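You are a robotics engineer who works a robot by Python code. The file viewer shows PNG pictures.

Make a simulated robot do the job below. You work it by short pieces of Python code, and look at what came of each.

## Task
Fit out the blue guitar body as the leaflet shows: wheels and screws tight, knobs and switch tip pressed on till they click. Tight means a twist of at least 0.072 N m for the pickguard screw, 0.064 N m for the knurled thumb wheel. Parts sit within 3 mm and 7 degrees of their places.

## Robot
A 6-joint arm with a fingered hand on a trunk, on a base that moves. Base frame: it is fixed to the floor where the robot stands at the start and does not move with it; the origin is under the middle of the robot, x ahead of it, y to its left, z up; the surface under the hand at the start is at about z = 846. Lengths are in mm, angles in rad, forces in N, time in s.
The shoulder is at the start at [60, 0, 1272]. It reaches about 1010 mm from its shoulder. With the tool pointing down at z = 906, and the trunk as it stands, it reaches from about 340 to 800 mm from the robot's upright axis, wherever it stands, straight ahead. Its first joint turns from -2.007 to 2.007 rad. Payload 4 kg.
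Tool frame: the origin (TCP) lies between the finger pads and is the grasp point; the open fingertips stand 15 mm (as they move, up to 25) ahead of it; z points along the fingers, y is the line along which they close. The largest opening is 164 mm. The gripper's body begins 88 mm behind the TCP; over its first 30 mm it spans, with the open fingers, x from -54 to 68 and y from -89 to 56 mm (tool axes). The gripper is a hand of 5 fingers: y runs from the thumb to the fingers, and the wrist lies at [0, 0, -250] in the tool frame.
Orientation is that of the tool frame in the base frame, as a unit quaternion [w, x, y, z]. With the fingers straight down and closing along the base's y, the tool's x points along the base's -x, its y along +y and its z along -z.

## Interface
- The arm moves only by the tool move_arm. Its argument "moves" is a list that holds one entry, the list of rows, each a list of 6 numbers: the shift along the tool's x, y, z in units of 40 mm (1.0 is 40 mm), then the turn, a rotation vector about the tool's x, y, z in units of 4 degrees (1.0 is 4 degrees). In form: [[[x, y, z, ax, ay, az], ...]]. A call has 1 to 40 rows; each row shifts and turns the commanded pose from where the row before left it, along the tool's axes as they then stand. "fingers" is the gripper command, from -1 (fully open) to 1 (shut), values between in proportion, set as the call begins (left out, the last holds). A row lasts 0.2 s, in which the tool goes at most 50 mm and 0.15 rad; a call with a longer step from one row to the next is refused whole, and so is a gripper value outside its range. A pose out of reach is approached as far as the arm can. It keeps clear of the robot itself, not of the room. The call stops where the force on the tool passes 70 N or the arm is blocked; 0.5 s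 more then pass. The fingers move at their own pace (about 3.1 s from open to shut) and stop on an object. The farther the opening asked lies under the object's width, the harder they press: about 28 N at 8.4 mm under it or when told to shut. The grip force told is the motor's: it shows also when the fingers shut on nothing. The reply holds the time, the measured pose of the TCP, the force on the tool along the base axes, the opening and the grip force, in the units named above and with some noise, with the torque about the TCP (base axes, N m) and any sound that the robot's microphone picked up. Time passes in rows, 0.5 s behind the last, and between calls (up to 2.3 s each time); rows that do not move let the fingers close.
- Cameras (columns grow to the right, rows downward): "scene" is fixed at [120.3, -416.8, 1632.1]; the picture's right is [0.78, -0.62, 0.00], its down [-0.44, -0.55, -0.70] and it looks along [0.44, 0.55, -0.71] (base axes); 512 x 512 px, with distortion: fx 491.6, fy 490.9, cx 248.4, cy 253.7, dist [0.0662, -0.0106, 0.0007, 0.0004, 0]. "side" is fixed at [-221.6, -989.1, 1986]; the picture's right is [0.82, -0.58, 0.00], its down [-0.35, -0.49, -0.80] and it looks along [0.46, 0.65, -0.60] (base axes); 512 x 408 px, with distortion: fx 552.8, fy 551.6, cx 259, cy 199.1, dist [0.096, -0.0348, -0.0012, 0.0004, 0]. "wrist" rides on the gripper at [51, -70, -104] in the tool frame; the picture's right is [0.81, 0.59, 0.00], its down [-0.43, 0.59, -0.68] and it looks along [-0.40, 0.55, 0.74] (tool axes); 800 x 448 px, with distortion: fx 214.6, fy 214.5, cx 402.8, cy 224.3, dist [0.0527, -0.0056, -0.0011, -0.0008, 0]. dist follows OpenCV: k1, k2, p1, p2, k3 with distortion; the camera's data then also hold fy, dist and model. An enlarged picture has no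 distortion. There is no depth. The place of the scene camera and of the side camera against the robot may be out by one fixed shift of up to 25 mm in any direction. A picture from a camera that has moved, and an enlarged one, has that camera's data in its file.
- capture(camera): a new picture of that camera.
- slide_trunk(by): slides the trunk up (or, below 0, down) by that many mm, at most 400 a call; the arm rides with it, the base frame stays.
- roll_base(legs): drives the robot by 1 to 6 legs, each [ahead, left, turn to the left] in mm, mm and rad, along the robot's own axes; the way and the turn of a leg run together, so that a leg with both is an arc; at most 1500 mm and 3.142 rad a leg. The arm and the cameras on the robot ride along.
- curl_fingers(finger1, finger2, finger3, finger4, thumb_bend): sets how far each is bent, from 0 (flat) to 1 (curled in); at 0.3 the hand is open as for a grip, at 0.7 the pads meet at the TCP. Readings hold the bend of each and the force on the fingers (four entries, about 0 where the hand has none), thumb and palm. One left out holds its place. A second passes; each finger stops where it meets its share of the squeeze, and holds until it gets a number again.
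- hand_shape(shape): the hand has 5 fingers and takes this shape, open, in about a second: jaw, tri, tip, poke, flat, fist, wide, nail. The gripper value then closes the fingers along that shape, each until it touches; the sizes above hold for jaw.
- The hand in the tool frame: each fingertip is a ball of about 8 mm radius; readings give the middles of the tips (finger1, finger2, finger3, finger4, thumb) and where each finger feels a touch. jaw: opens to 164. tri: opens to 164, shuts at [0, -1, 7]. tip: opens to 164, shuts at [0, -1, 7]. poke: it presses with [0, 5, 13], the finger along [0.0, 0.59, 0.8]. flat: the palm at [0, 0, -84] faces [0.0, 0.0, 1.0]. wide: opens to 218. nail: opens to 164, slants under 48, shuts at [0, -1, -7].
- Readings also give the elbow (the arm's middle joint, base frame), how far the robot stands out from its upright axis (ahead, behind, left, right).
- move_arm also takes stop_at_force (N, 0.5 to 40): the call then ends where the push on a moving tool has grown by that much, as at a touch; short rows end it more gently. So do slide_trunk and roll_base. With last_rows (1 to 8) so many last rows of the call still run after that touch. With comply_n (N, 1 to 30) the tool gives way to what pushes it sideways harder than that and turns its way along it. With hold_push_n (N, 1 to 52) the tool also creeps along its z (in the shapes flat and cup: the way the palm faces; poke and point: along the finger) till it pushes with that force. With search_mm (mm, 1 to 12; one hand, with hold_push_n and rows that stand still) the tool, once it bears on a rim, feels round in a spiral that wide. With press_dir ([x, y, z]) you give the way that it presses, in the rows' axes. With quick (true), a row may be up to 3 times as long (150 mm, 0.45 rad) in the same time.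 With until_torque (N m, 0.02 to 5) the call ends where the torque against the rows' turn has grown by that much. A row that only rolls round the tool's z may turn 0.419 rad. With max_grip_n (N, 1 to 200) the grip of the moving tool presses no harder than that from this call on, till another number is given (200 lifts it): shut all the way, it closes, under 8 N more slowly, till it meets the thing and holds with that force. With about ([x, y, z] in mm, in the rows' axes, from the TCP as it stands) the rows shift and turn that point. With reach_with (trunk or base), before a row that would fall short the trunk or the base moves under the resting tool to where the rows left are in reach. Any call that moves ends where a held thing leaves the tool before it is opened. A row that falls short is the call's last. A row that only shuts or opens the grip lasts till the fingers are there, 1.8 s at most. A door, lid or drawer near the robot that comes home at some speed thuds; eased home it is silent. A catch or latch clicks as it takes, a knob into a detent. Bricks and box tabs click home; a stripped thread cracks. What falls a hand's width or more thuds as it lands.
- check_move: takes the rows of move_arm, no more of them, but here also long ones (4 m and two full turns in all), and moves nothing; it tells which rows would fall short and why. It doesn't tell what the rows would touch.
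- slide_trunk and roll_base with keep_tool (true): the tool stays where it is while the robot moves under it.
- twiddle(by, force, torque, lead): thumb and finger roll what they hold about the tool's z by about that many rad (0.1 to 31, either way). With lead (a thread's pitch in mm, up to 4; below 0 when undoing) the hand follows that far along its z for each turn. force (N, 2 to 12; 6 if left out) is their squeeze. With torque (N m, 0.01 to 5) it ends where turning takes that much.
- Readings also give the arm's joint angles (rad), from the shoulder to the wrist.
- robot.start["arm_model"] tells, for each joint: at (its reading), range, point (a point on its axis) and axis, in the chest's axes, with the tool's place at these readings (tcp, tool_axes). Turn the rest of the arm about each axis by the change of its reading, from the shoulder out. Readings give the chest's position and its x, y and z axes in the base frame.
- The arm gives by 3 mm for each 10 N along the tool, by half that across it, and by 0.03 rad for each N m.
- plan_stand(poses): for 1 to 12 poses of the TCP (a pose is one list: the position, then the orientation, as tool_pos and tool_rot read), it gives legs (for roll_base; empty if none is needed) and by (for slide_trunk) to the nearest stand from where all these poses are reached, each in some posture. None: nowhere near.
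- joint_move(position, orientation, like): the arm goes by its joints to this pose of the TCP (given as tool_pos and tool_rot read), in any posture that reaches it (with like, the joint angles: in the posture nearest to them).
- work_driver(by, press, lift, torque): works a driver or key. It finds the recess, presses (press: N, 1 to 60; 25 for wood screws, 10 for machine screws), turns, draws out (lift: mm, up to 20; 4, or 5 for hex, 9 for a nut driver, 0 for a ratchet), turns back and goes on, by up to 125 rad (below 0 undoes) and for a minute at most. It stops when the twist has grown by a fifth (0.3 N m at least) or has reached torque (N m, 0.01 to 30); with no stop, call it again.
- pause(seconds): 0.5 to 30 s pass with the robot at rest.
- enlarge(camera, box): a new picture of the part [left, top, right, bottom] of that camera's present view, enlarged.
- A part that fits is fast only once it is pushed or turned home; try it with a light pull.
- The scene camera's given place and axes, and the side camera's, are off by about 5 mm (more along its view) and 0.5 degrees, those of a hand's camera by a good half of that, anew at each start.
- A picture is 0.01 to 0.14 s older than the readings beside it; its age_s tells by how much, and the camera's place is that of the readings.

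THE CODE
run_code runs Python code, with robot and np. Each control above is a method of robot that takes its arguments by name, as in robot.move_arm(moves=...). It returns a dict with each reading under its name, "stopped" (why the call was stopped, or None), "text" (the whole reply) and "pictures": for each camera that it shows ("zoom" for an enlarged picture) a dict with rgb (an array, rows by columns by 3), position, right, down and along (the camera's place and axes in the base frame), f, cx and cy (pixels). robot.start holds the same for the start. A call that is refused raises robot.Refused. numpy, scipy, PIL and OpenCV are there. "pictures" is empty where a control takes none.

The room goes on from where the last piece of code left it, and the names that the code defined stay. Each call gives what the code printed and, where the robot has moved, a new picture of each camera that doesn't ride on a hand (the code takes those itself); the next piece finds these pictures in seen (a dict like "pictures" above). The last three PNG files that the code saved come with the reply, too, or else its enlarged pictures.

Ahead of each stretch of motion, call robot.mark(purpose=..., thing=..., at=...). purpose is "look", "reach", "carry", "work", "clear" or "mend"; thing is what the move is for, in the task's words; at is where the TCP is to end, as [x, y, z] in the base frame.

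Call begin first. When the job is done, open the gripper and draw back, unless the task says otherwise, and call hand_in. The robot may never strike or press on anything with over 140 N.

Request:
begin()

```text
The code runs in /workdir/runs/start0.
t: 0.0
tool_pos: [504.7, 126.8, 1163.1]
tool_rot: [-0.001, 0.0, 1.0, -0.002]
wrist_force: [-0.5, 0.3, -0.8]
wrist_torque: [-0.02, 0.02, 0.0]
finger_gap: 163.7
finger_force: 0.1
shape: jaw
bend: [0.3, 0.3, 0.3, 0.3, 0.3]
finger forces: [0.2, 0.0, 0.0, 0.0, 0.1, 0.0]
fingertips: [[85.1, -27.8, 7.0], [53.3, 72.7, 6.5], [-53.0, 73.0, 7.5], [-84.7, -28.4, 7.6], [-0.2, -90.6, 7.1]]
joint angles: [-0.274, 0.19, 0.0, 1.984, 0.0, 0.969, -1.297]
elbow: [161.6, 28.6, 1611.3]
trunk travel left (down, up): [-800.0, 190.0]
robot x, y, heading: [2.3, -2.3, 0.001]
stands out: [601.0, 308.0, 308.0, 308.0]
chest position: [1.9, 2.3, 1271.8]
chest axes: [[1.0, 0.0, -0.0011], [0.0, 1.0, -0.0013], [0.0011, 0.0013, 1.0]]
at 0 s; pictures: scene, side
```

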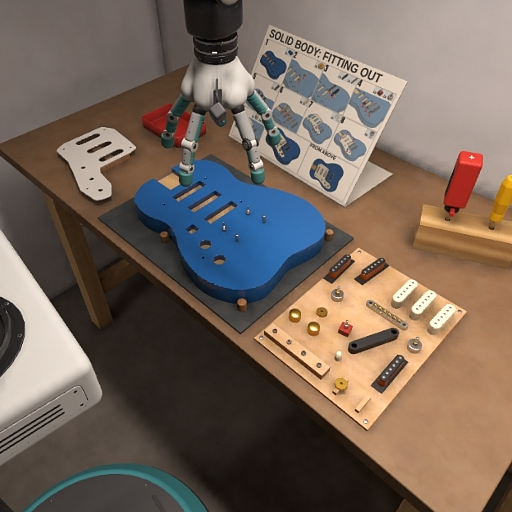

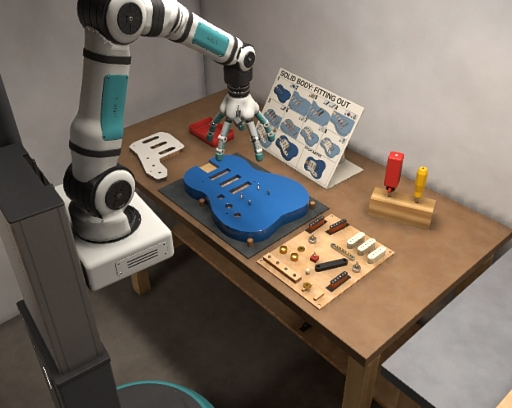

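```python
import numpy as np, cv2
from PIL import Image
def sv(p,name): Image.fromarray(p['rgb'] if isinstance(p,dict) else p).save(name)
r=robot.enlarge(camera='scene',box=[225,20,415,210]); p=r['pictures']; print(p.keys()); z=p['zoom']; print(z['rgb'].shape,{k:v for k,v in z.items() if k!='rgb'}); sv(z,'a.png')
r=robot.enlarge(camera='scene',box=[250,230,470,450]); sv(r['pictures']['zoom'],'b.png')
r=robot.capture(camera='wrist'); sv(r['pictures']['wrist'],'c.png')
print(robot.start.keys()); print(robot.start['arm_model'])
```

```text
dict_keys(['zoom'])
(512, 512, 3) {'position': array([ 120.3, -416.8, 1632.1]), 'right': array([ 0.7811, -0.6245,  0.    ]), 'down': array([-0.4429, -0.554 , -0.7049]), 'along': array([ 0.4402,  0.5506, -0.7093]), 'f': 1334.4, 'cx': 63.3, 'cy': 628.4, 'age_s': 0.045}
dict_keys(['stopped', 'text', 't', 'tool_pos', 'tool_rot', 'wrist_force', 'wrist_torque', 'finger_gap', 'finger_force', 'shape', 'bend', 'finger forces', 'fingertips', 'joint angles', 'elbow', 'trunk travel left (down, up)', 'robot x, y, heading', 'stands out', 'chest position', 'chest axes', 'pictures', 'arm_model'])
{'at': [-0.27454, 0.18937, 0.0, 1.98374, 0.0, 0.96831, -1.29608], 'range': [[-1.95477, 1.95477], [-0.31416, 2.70526], [0.0, 0.0], [0.03491, 2.56563], [-2.86234, 2.86234], [-1.41372, 1.41372], [-3.00197, 3.00197]], 'point': [[58.7, -1.5, -99.6], [58.6, -1.6, 0.4], [77.7, 3.7, 104.4], [159.0, 26.4, 339.6], [282.9, 61.3, 298.6], [501.1, 122.9, 143.2], [501.2, 123.0, 73.2]], 'axis': [[0.0011, 0.0013, -1.0], [-0.2711, 0.9626, 0.0009], [0.0, 0.0, 0.0], [-0.2711, 0.9626, 0.0009], [0.7937, 0.2241, -0.5655], [-0.2711, 0.9626, 0.0009], [0.0012, 0.0013, -1.0]], 'slides': [False, False, False, False, False, False, False], 'tcp': [501.4, 123.2, -106.8], 'tool_axes': [[-1.0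, 0.0002, -0.0012], [0.0002, 1.0, 0.0013], [0.0012, 0.0013, -1.0]]}
at 0 s; pictures: a.png, b.png, c.png
```

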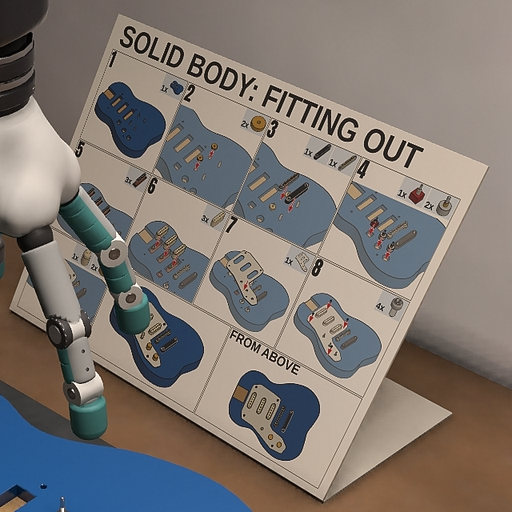

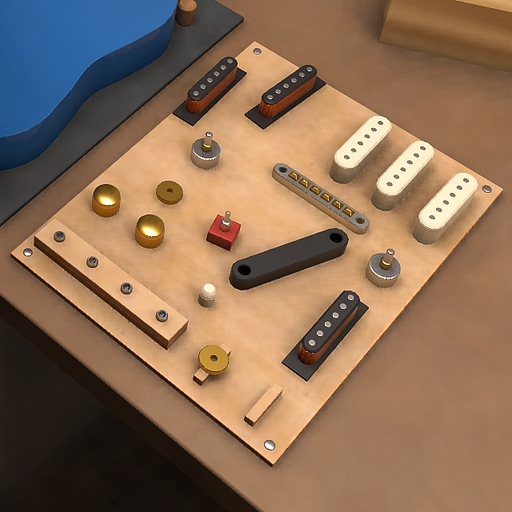

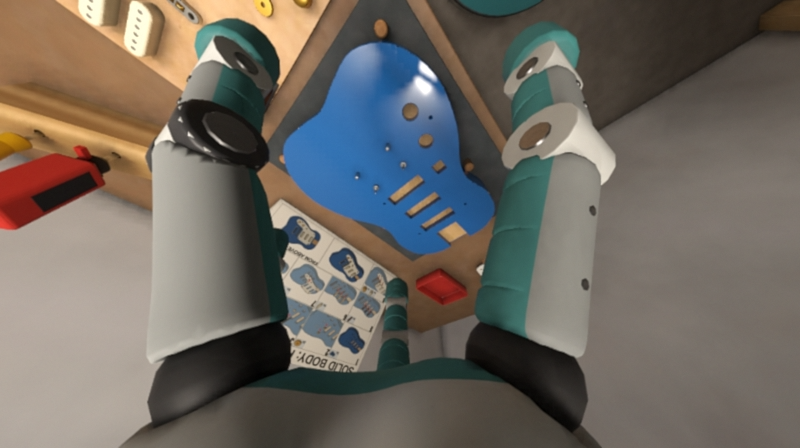

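```python
def zoom(cam,box,name=None):
    z=robot.enlarge(camera=cam,box=[int(b) for b in box])['pictures']['zoom']
    if name: sv(z,name)
    return z
def mosaic(zs,name,cols=2):
    ims=[z['rgb'] if isinstance(z,dict) else z for z in zs]
    h=max(i.shape[0] for i in ims); w=max(i.shape[1] for i in ims)
    rows=(len(ims)+cols-1)//cols
    M=np.zeros((rows*h,cols*w,3),np.uint8)
    for k,i in enumerate(ims):
        M[(k//cols)*h:(k//cols)*h+i.shape[0],(k%cols)*w:(k%cols)*w+i.shape[1]]=i
    sv(M,name)
mosaic([zoom('scene',b) for b in ([255,35,325,105],[305,55,375,125],[335,70,405,140],[245,70,315,140])],'a.png')
mosaic([zoom('scene',b) for b in ([290,100,360,170],[320,110,390,180],[295,140,365,210],[245,105,315,175])],'b.png')
mosaic([zoom('side',b) for b in ([255,65,325,135],[245,100,315,170],[295,85,365,155],[280,125,350,195])],'c.png')
```

```text
at 0 s; pictures: a.png, b.png, c.png
```

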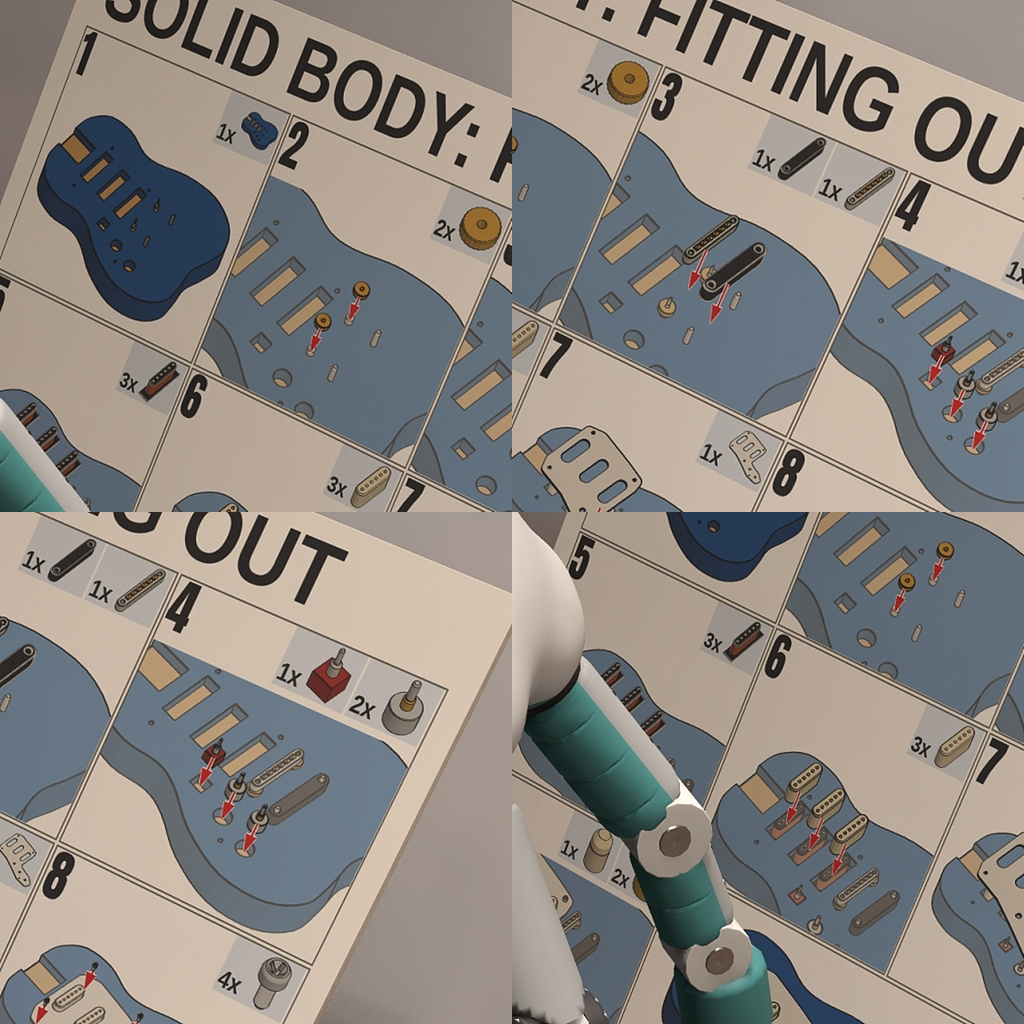

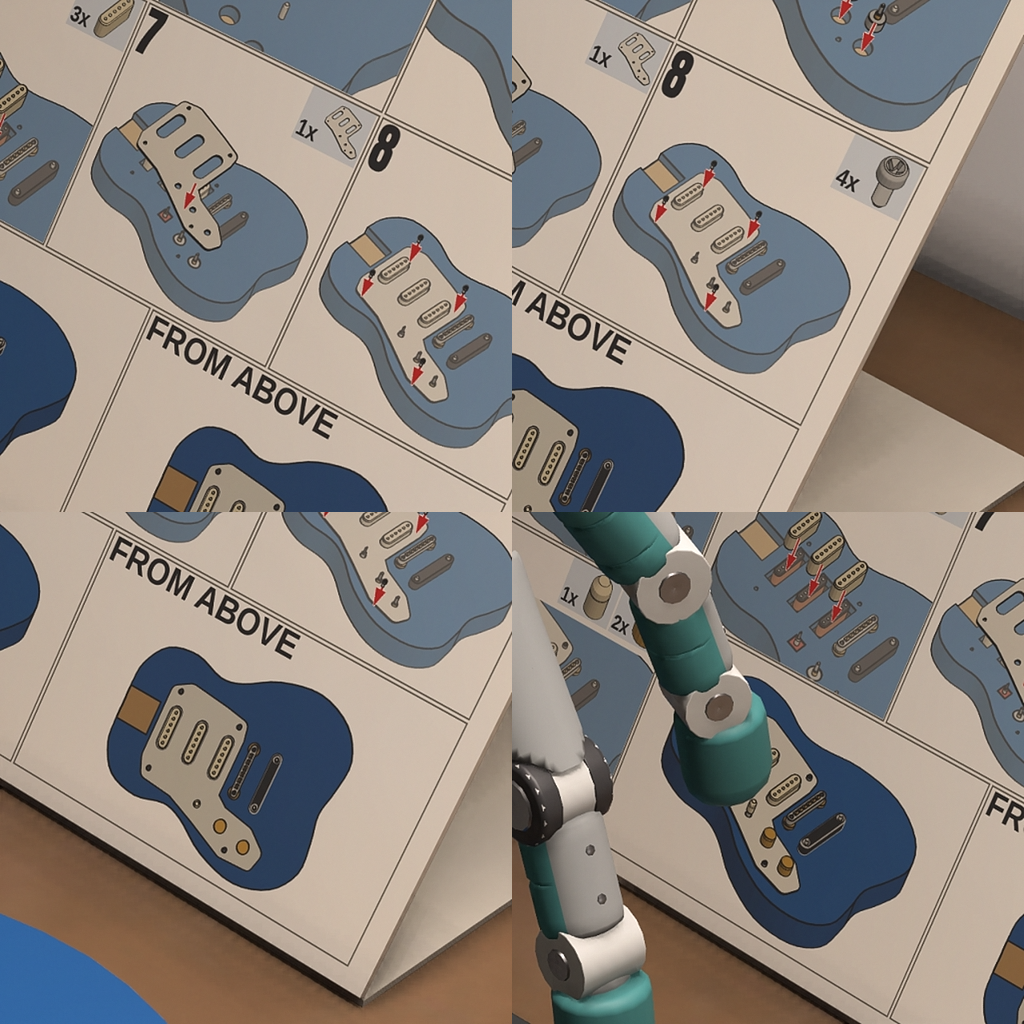

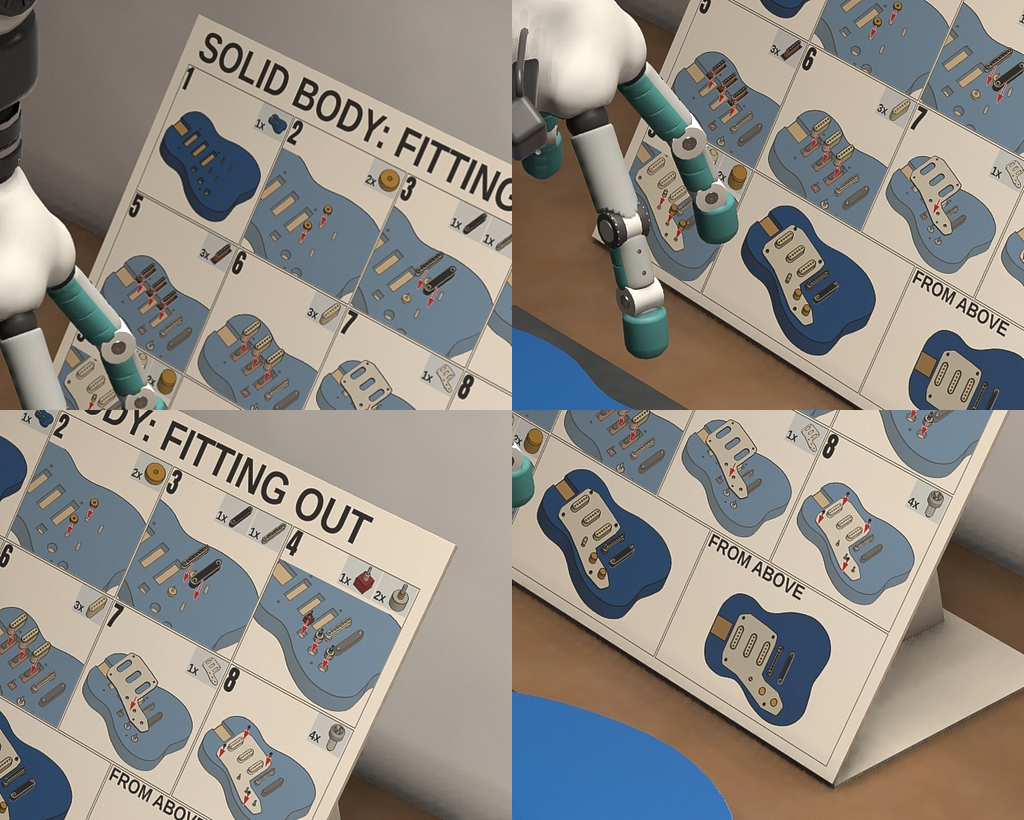

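```python
mosaic([zoom('scene',b) for b in ([155,160,240,245],[205,185,290,270],[170,205,255,290],[50,115,145,210])],'a.png')
mosaic([zoom('scene',b) for b in ([255,295,340,380],[310,245,395,330],[375,270,460,355],[325,335,410,420])],'b.png')
mosaic([zoom('scene',b) for b in ([412,145,512,245],[412,185,512,285],[130,80,215,165])]+[zoom('side',[360,140,450,230])],'c.png')
```

```text
at 0 s; pictures: a.png, b.png, c.png
```

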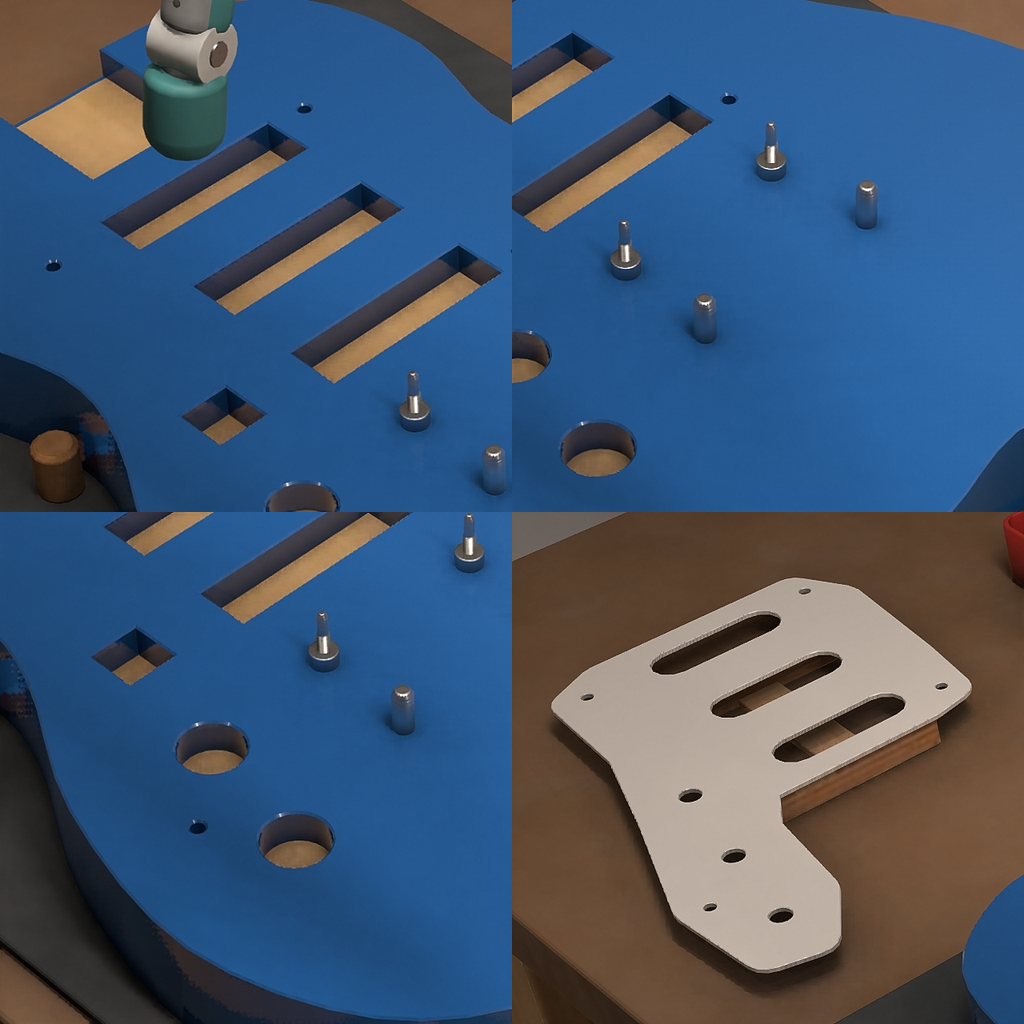

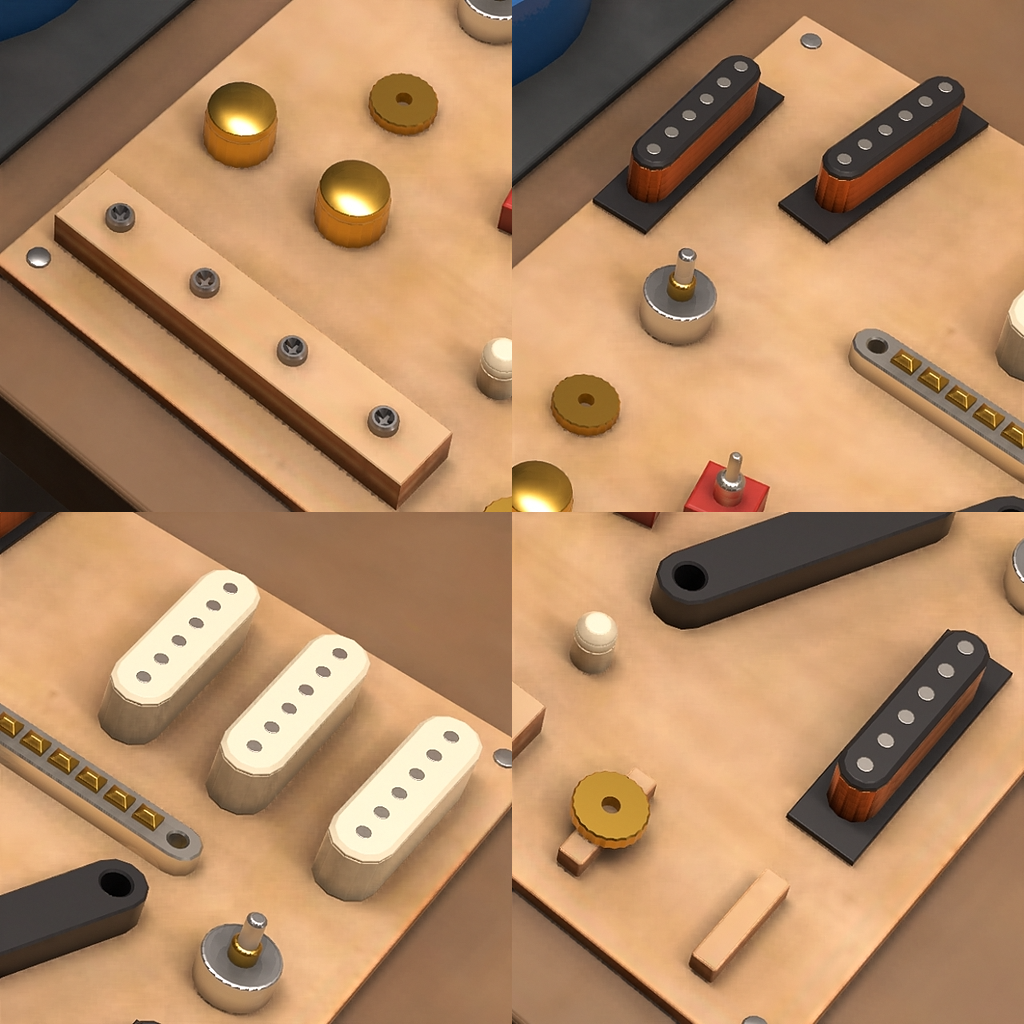

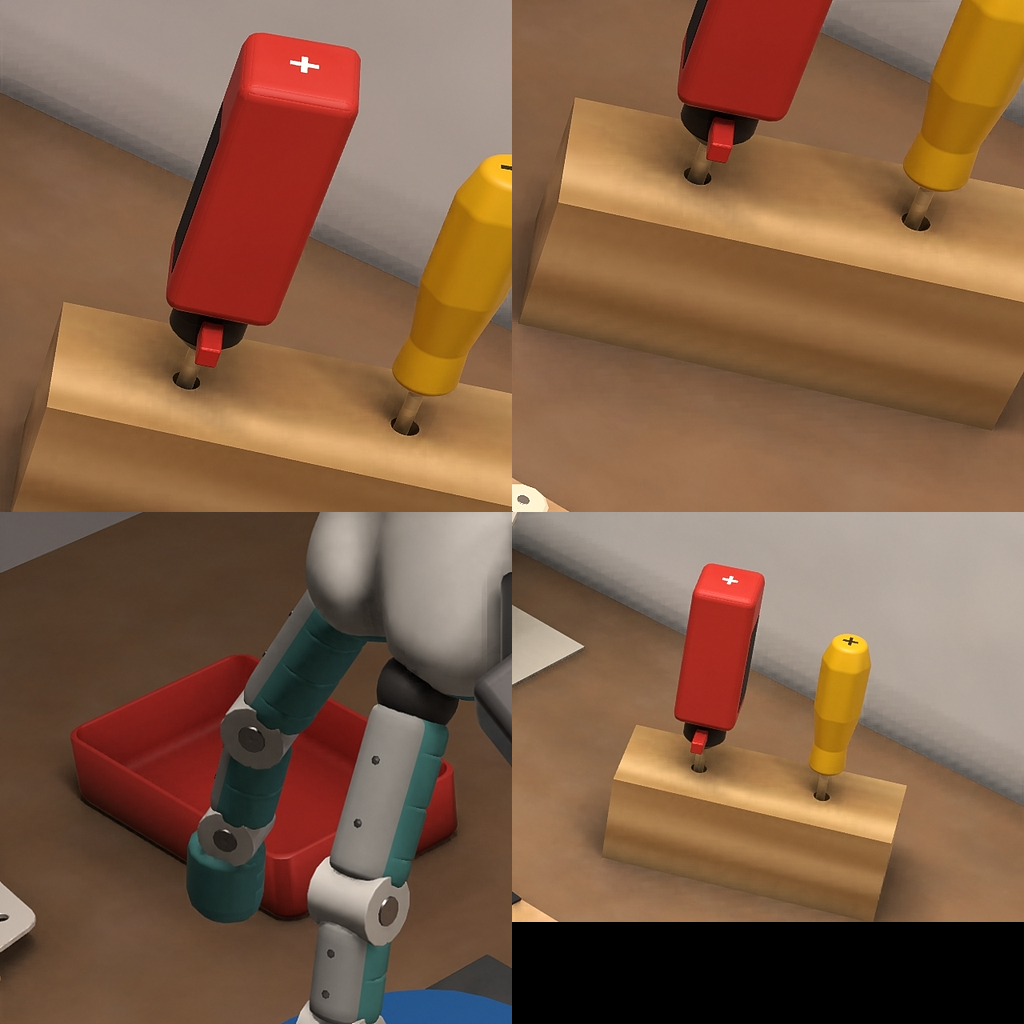

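```python
import time, pickle
from scipy.spatial.transform import Rotation as Rot
def hires(cam,box,step=70,size=84,F=None):
    """stitch enlarged pictures into one pinhole picture"""
    l,t,r,b=box
    W,H={'scene':(512,512),'side':(512,408),'wrist':(800,448)}[cam]
    sw=size; sh=size*H/W
    if cam=='wrist': sw=132; sh=74
    sh=int(round(sh))
    zs=[]
    xs=np.linspace(l,max(l,r-sw),max(1,int(np.ceil((r-l-sw)/(sw*0.8)))+1))
    ys=np.linspace(t,max(t,b-sh),max(1,int(np.ceil((b-t-sh)/(sh*0.8)))+1))
    for y in ys:
        for x in xs:
            zs.append(zoom(cam,[round(x),round(y),round(x)+sw,round(y)+sh]))
    F=F or float(np.median([z['f'] for z in zs]))
    ext=np.array([[(-z['cx'])/z['f'],(-z['cy'])/z['f'],(z['rgb'].shape[1]-1-z['cx'])/z['f'],(z['rgb'].shape[0]-1-z['cy'])/z['f']] for z in zs])
    x0,y0=ext[:,0].min(),ext[:,1].min(); x1,y1=ext[:,2].max(),ext[:,3].max()
    w,h=int((x1-x0)*F)+1,int((y1-y0)*F)+1
    cx,cy=-x0*F,-y0*F
    acc=np.zeros((h,w,3),np.float32); wt=np.zeros((h,w),np.float32)
    for z in zs:
        s=F/z['f']; M=np.array([[s,0,cx-s*z['cx']],[0,s,cy-s*z['cy']]])
        hh,ww=z['rgb'].shape[:2]
        m=np.minimum.outer(np.minimum(np.arange(hh),np.arange(hh)[::-1]),np.minimum(np.arange(ww),np.arange(ww)[::-1])).astype(np.float32)
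        m=np.clip(m-1,0,30)
        a=cv2.warpAffine(z['rgb'].astype(np.float32),M,(w,h),flags=cv2.INTER_CUBIC); mm=cv2.warpAffine(m,M,(w,h))
        acc+=a*mm[...,None]; wt+=mm
    out={k:zs[0][k] for k in ('position','right','down','along')}
    out.update(rgb=np.clip(acc/np.maximum(wt,1e-6)[...,None],0,255).astype(np.uint8),f=F,cx=cx,cy=cy,cam=cam)
    return out
t0=time.time()
S0=hires('scene',[45,100,512,440]); print(S0['rgb'].shape,S0['f'],time.time()-t0)
D0=hires('side',[120,110,450,320]); print(D0['rgb'].shape,D0['f'],time.time()-t0)
W0=hires('wrist',[240,0,530,270]); print(W0['rgb'].shape,W0['f'],time.time()-t0)
sv(S0,'a.png'); sv(D0,'b.png'); sv(W0,'c.png')
print({k:v for k,v in W0.items() if k!='rgb'})
```

```text
(2072, 2829, 3) 3010.6 46.030165672302246
(1283, 2004, 3) 3378.2 63.541523933410645
(1597, 1753, 3) 1313.2 83.78124642372131
{'position': array([ 451.5,   56.2, 1268.1]), 'right': array([-0.8085,  0.5884,  0.0014]), 'down': array([0.4343, 0.5952, 0.6762]), 'along': array([ 0.397 ,  0.5473, -0.7367]), 'f': 1313.2, 'cx': np.float64(981.3953766991784), 'cy': np.float64(1318.3939999999998), 'cam': 'wrist'}
at 0 s; pictures: c.png
```

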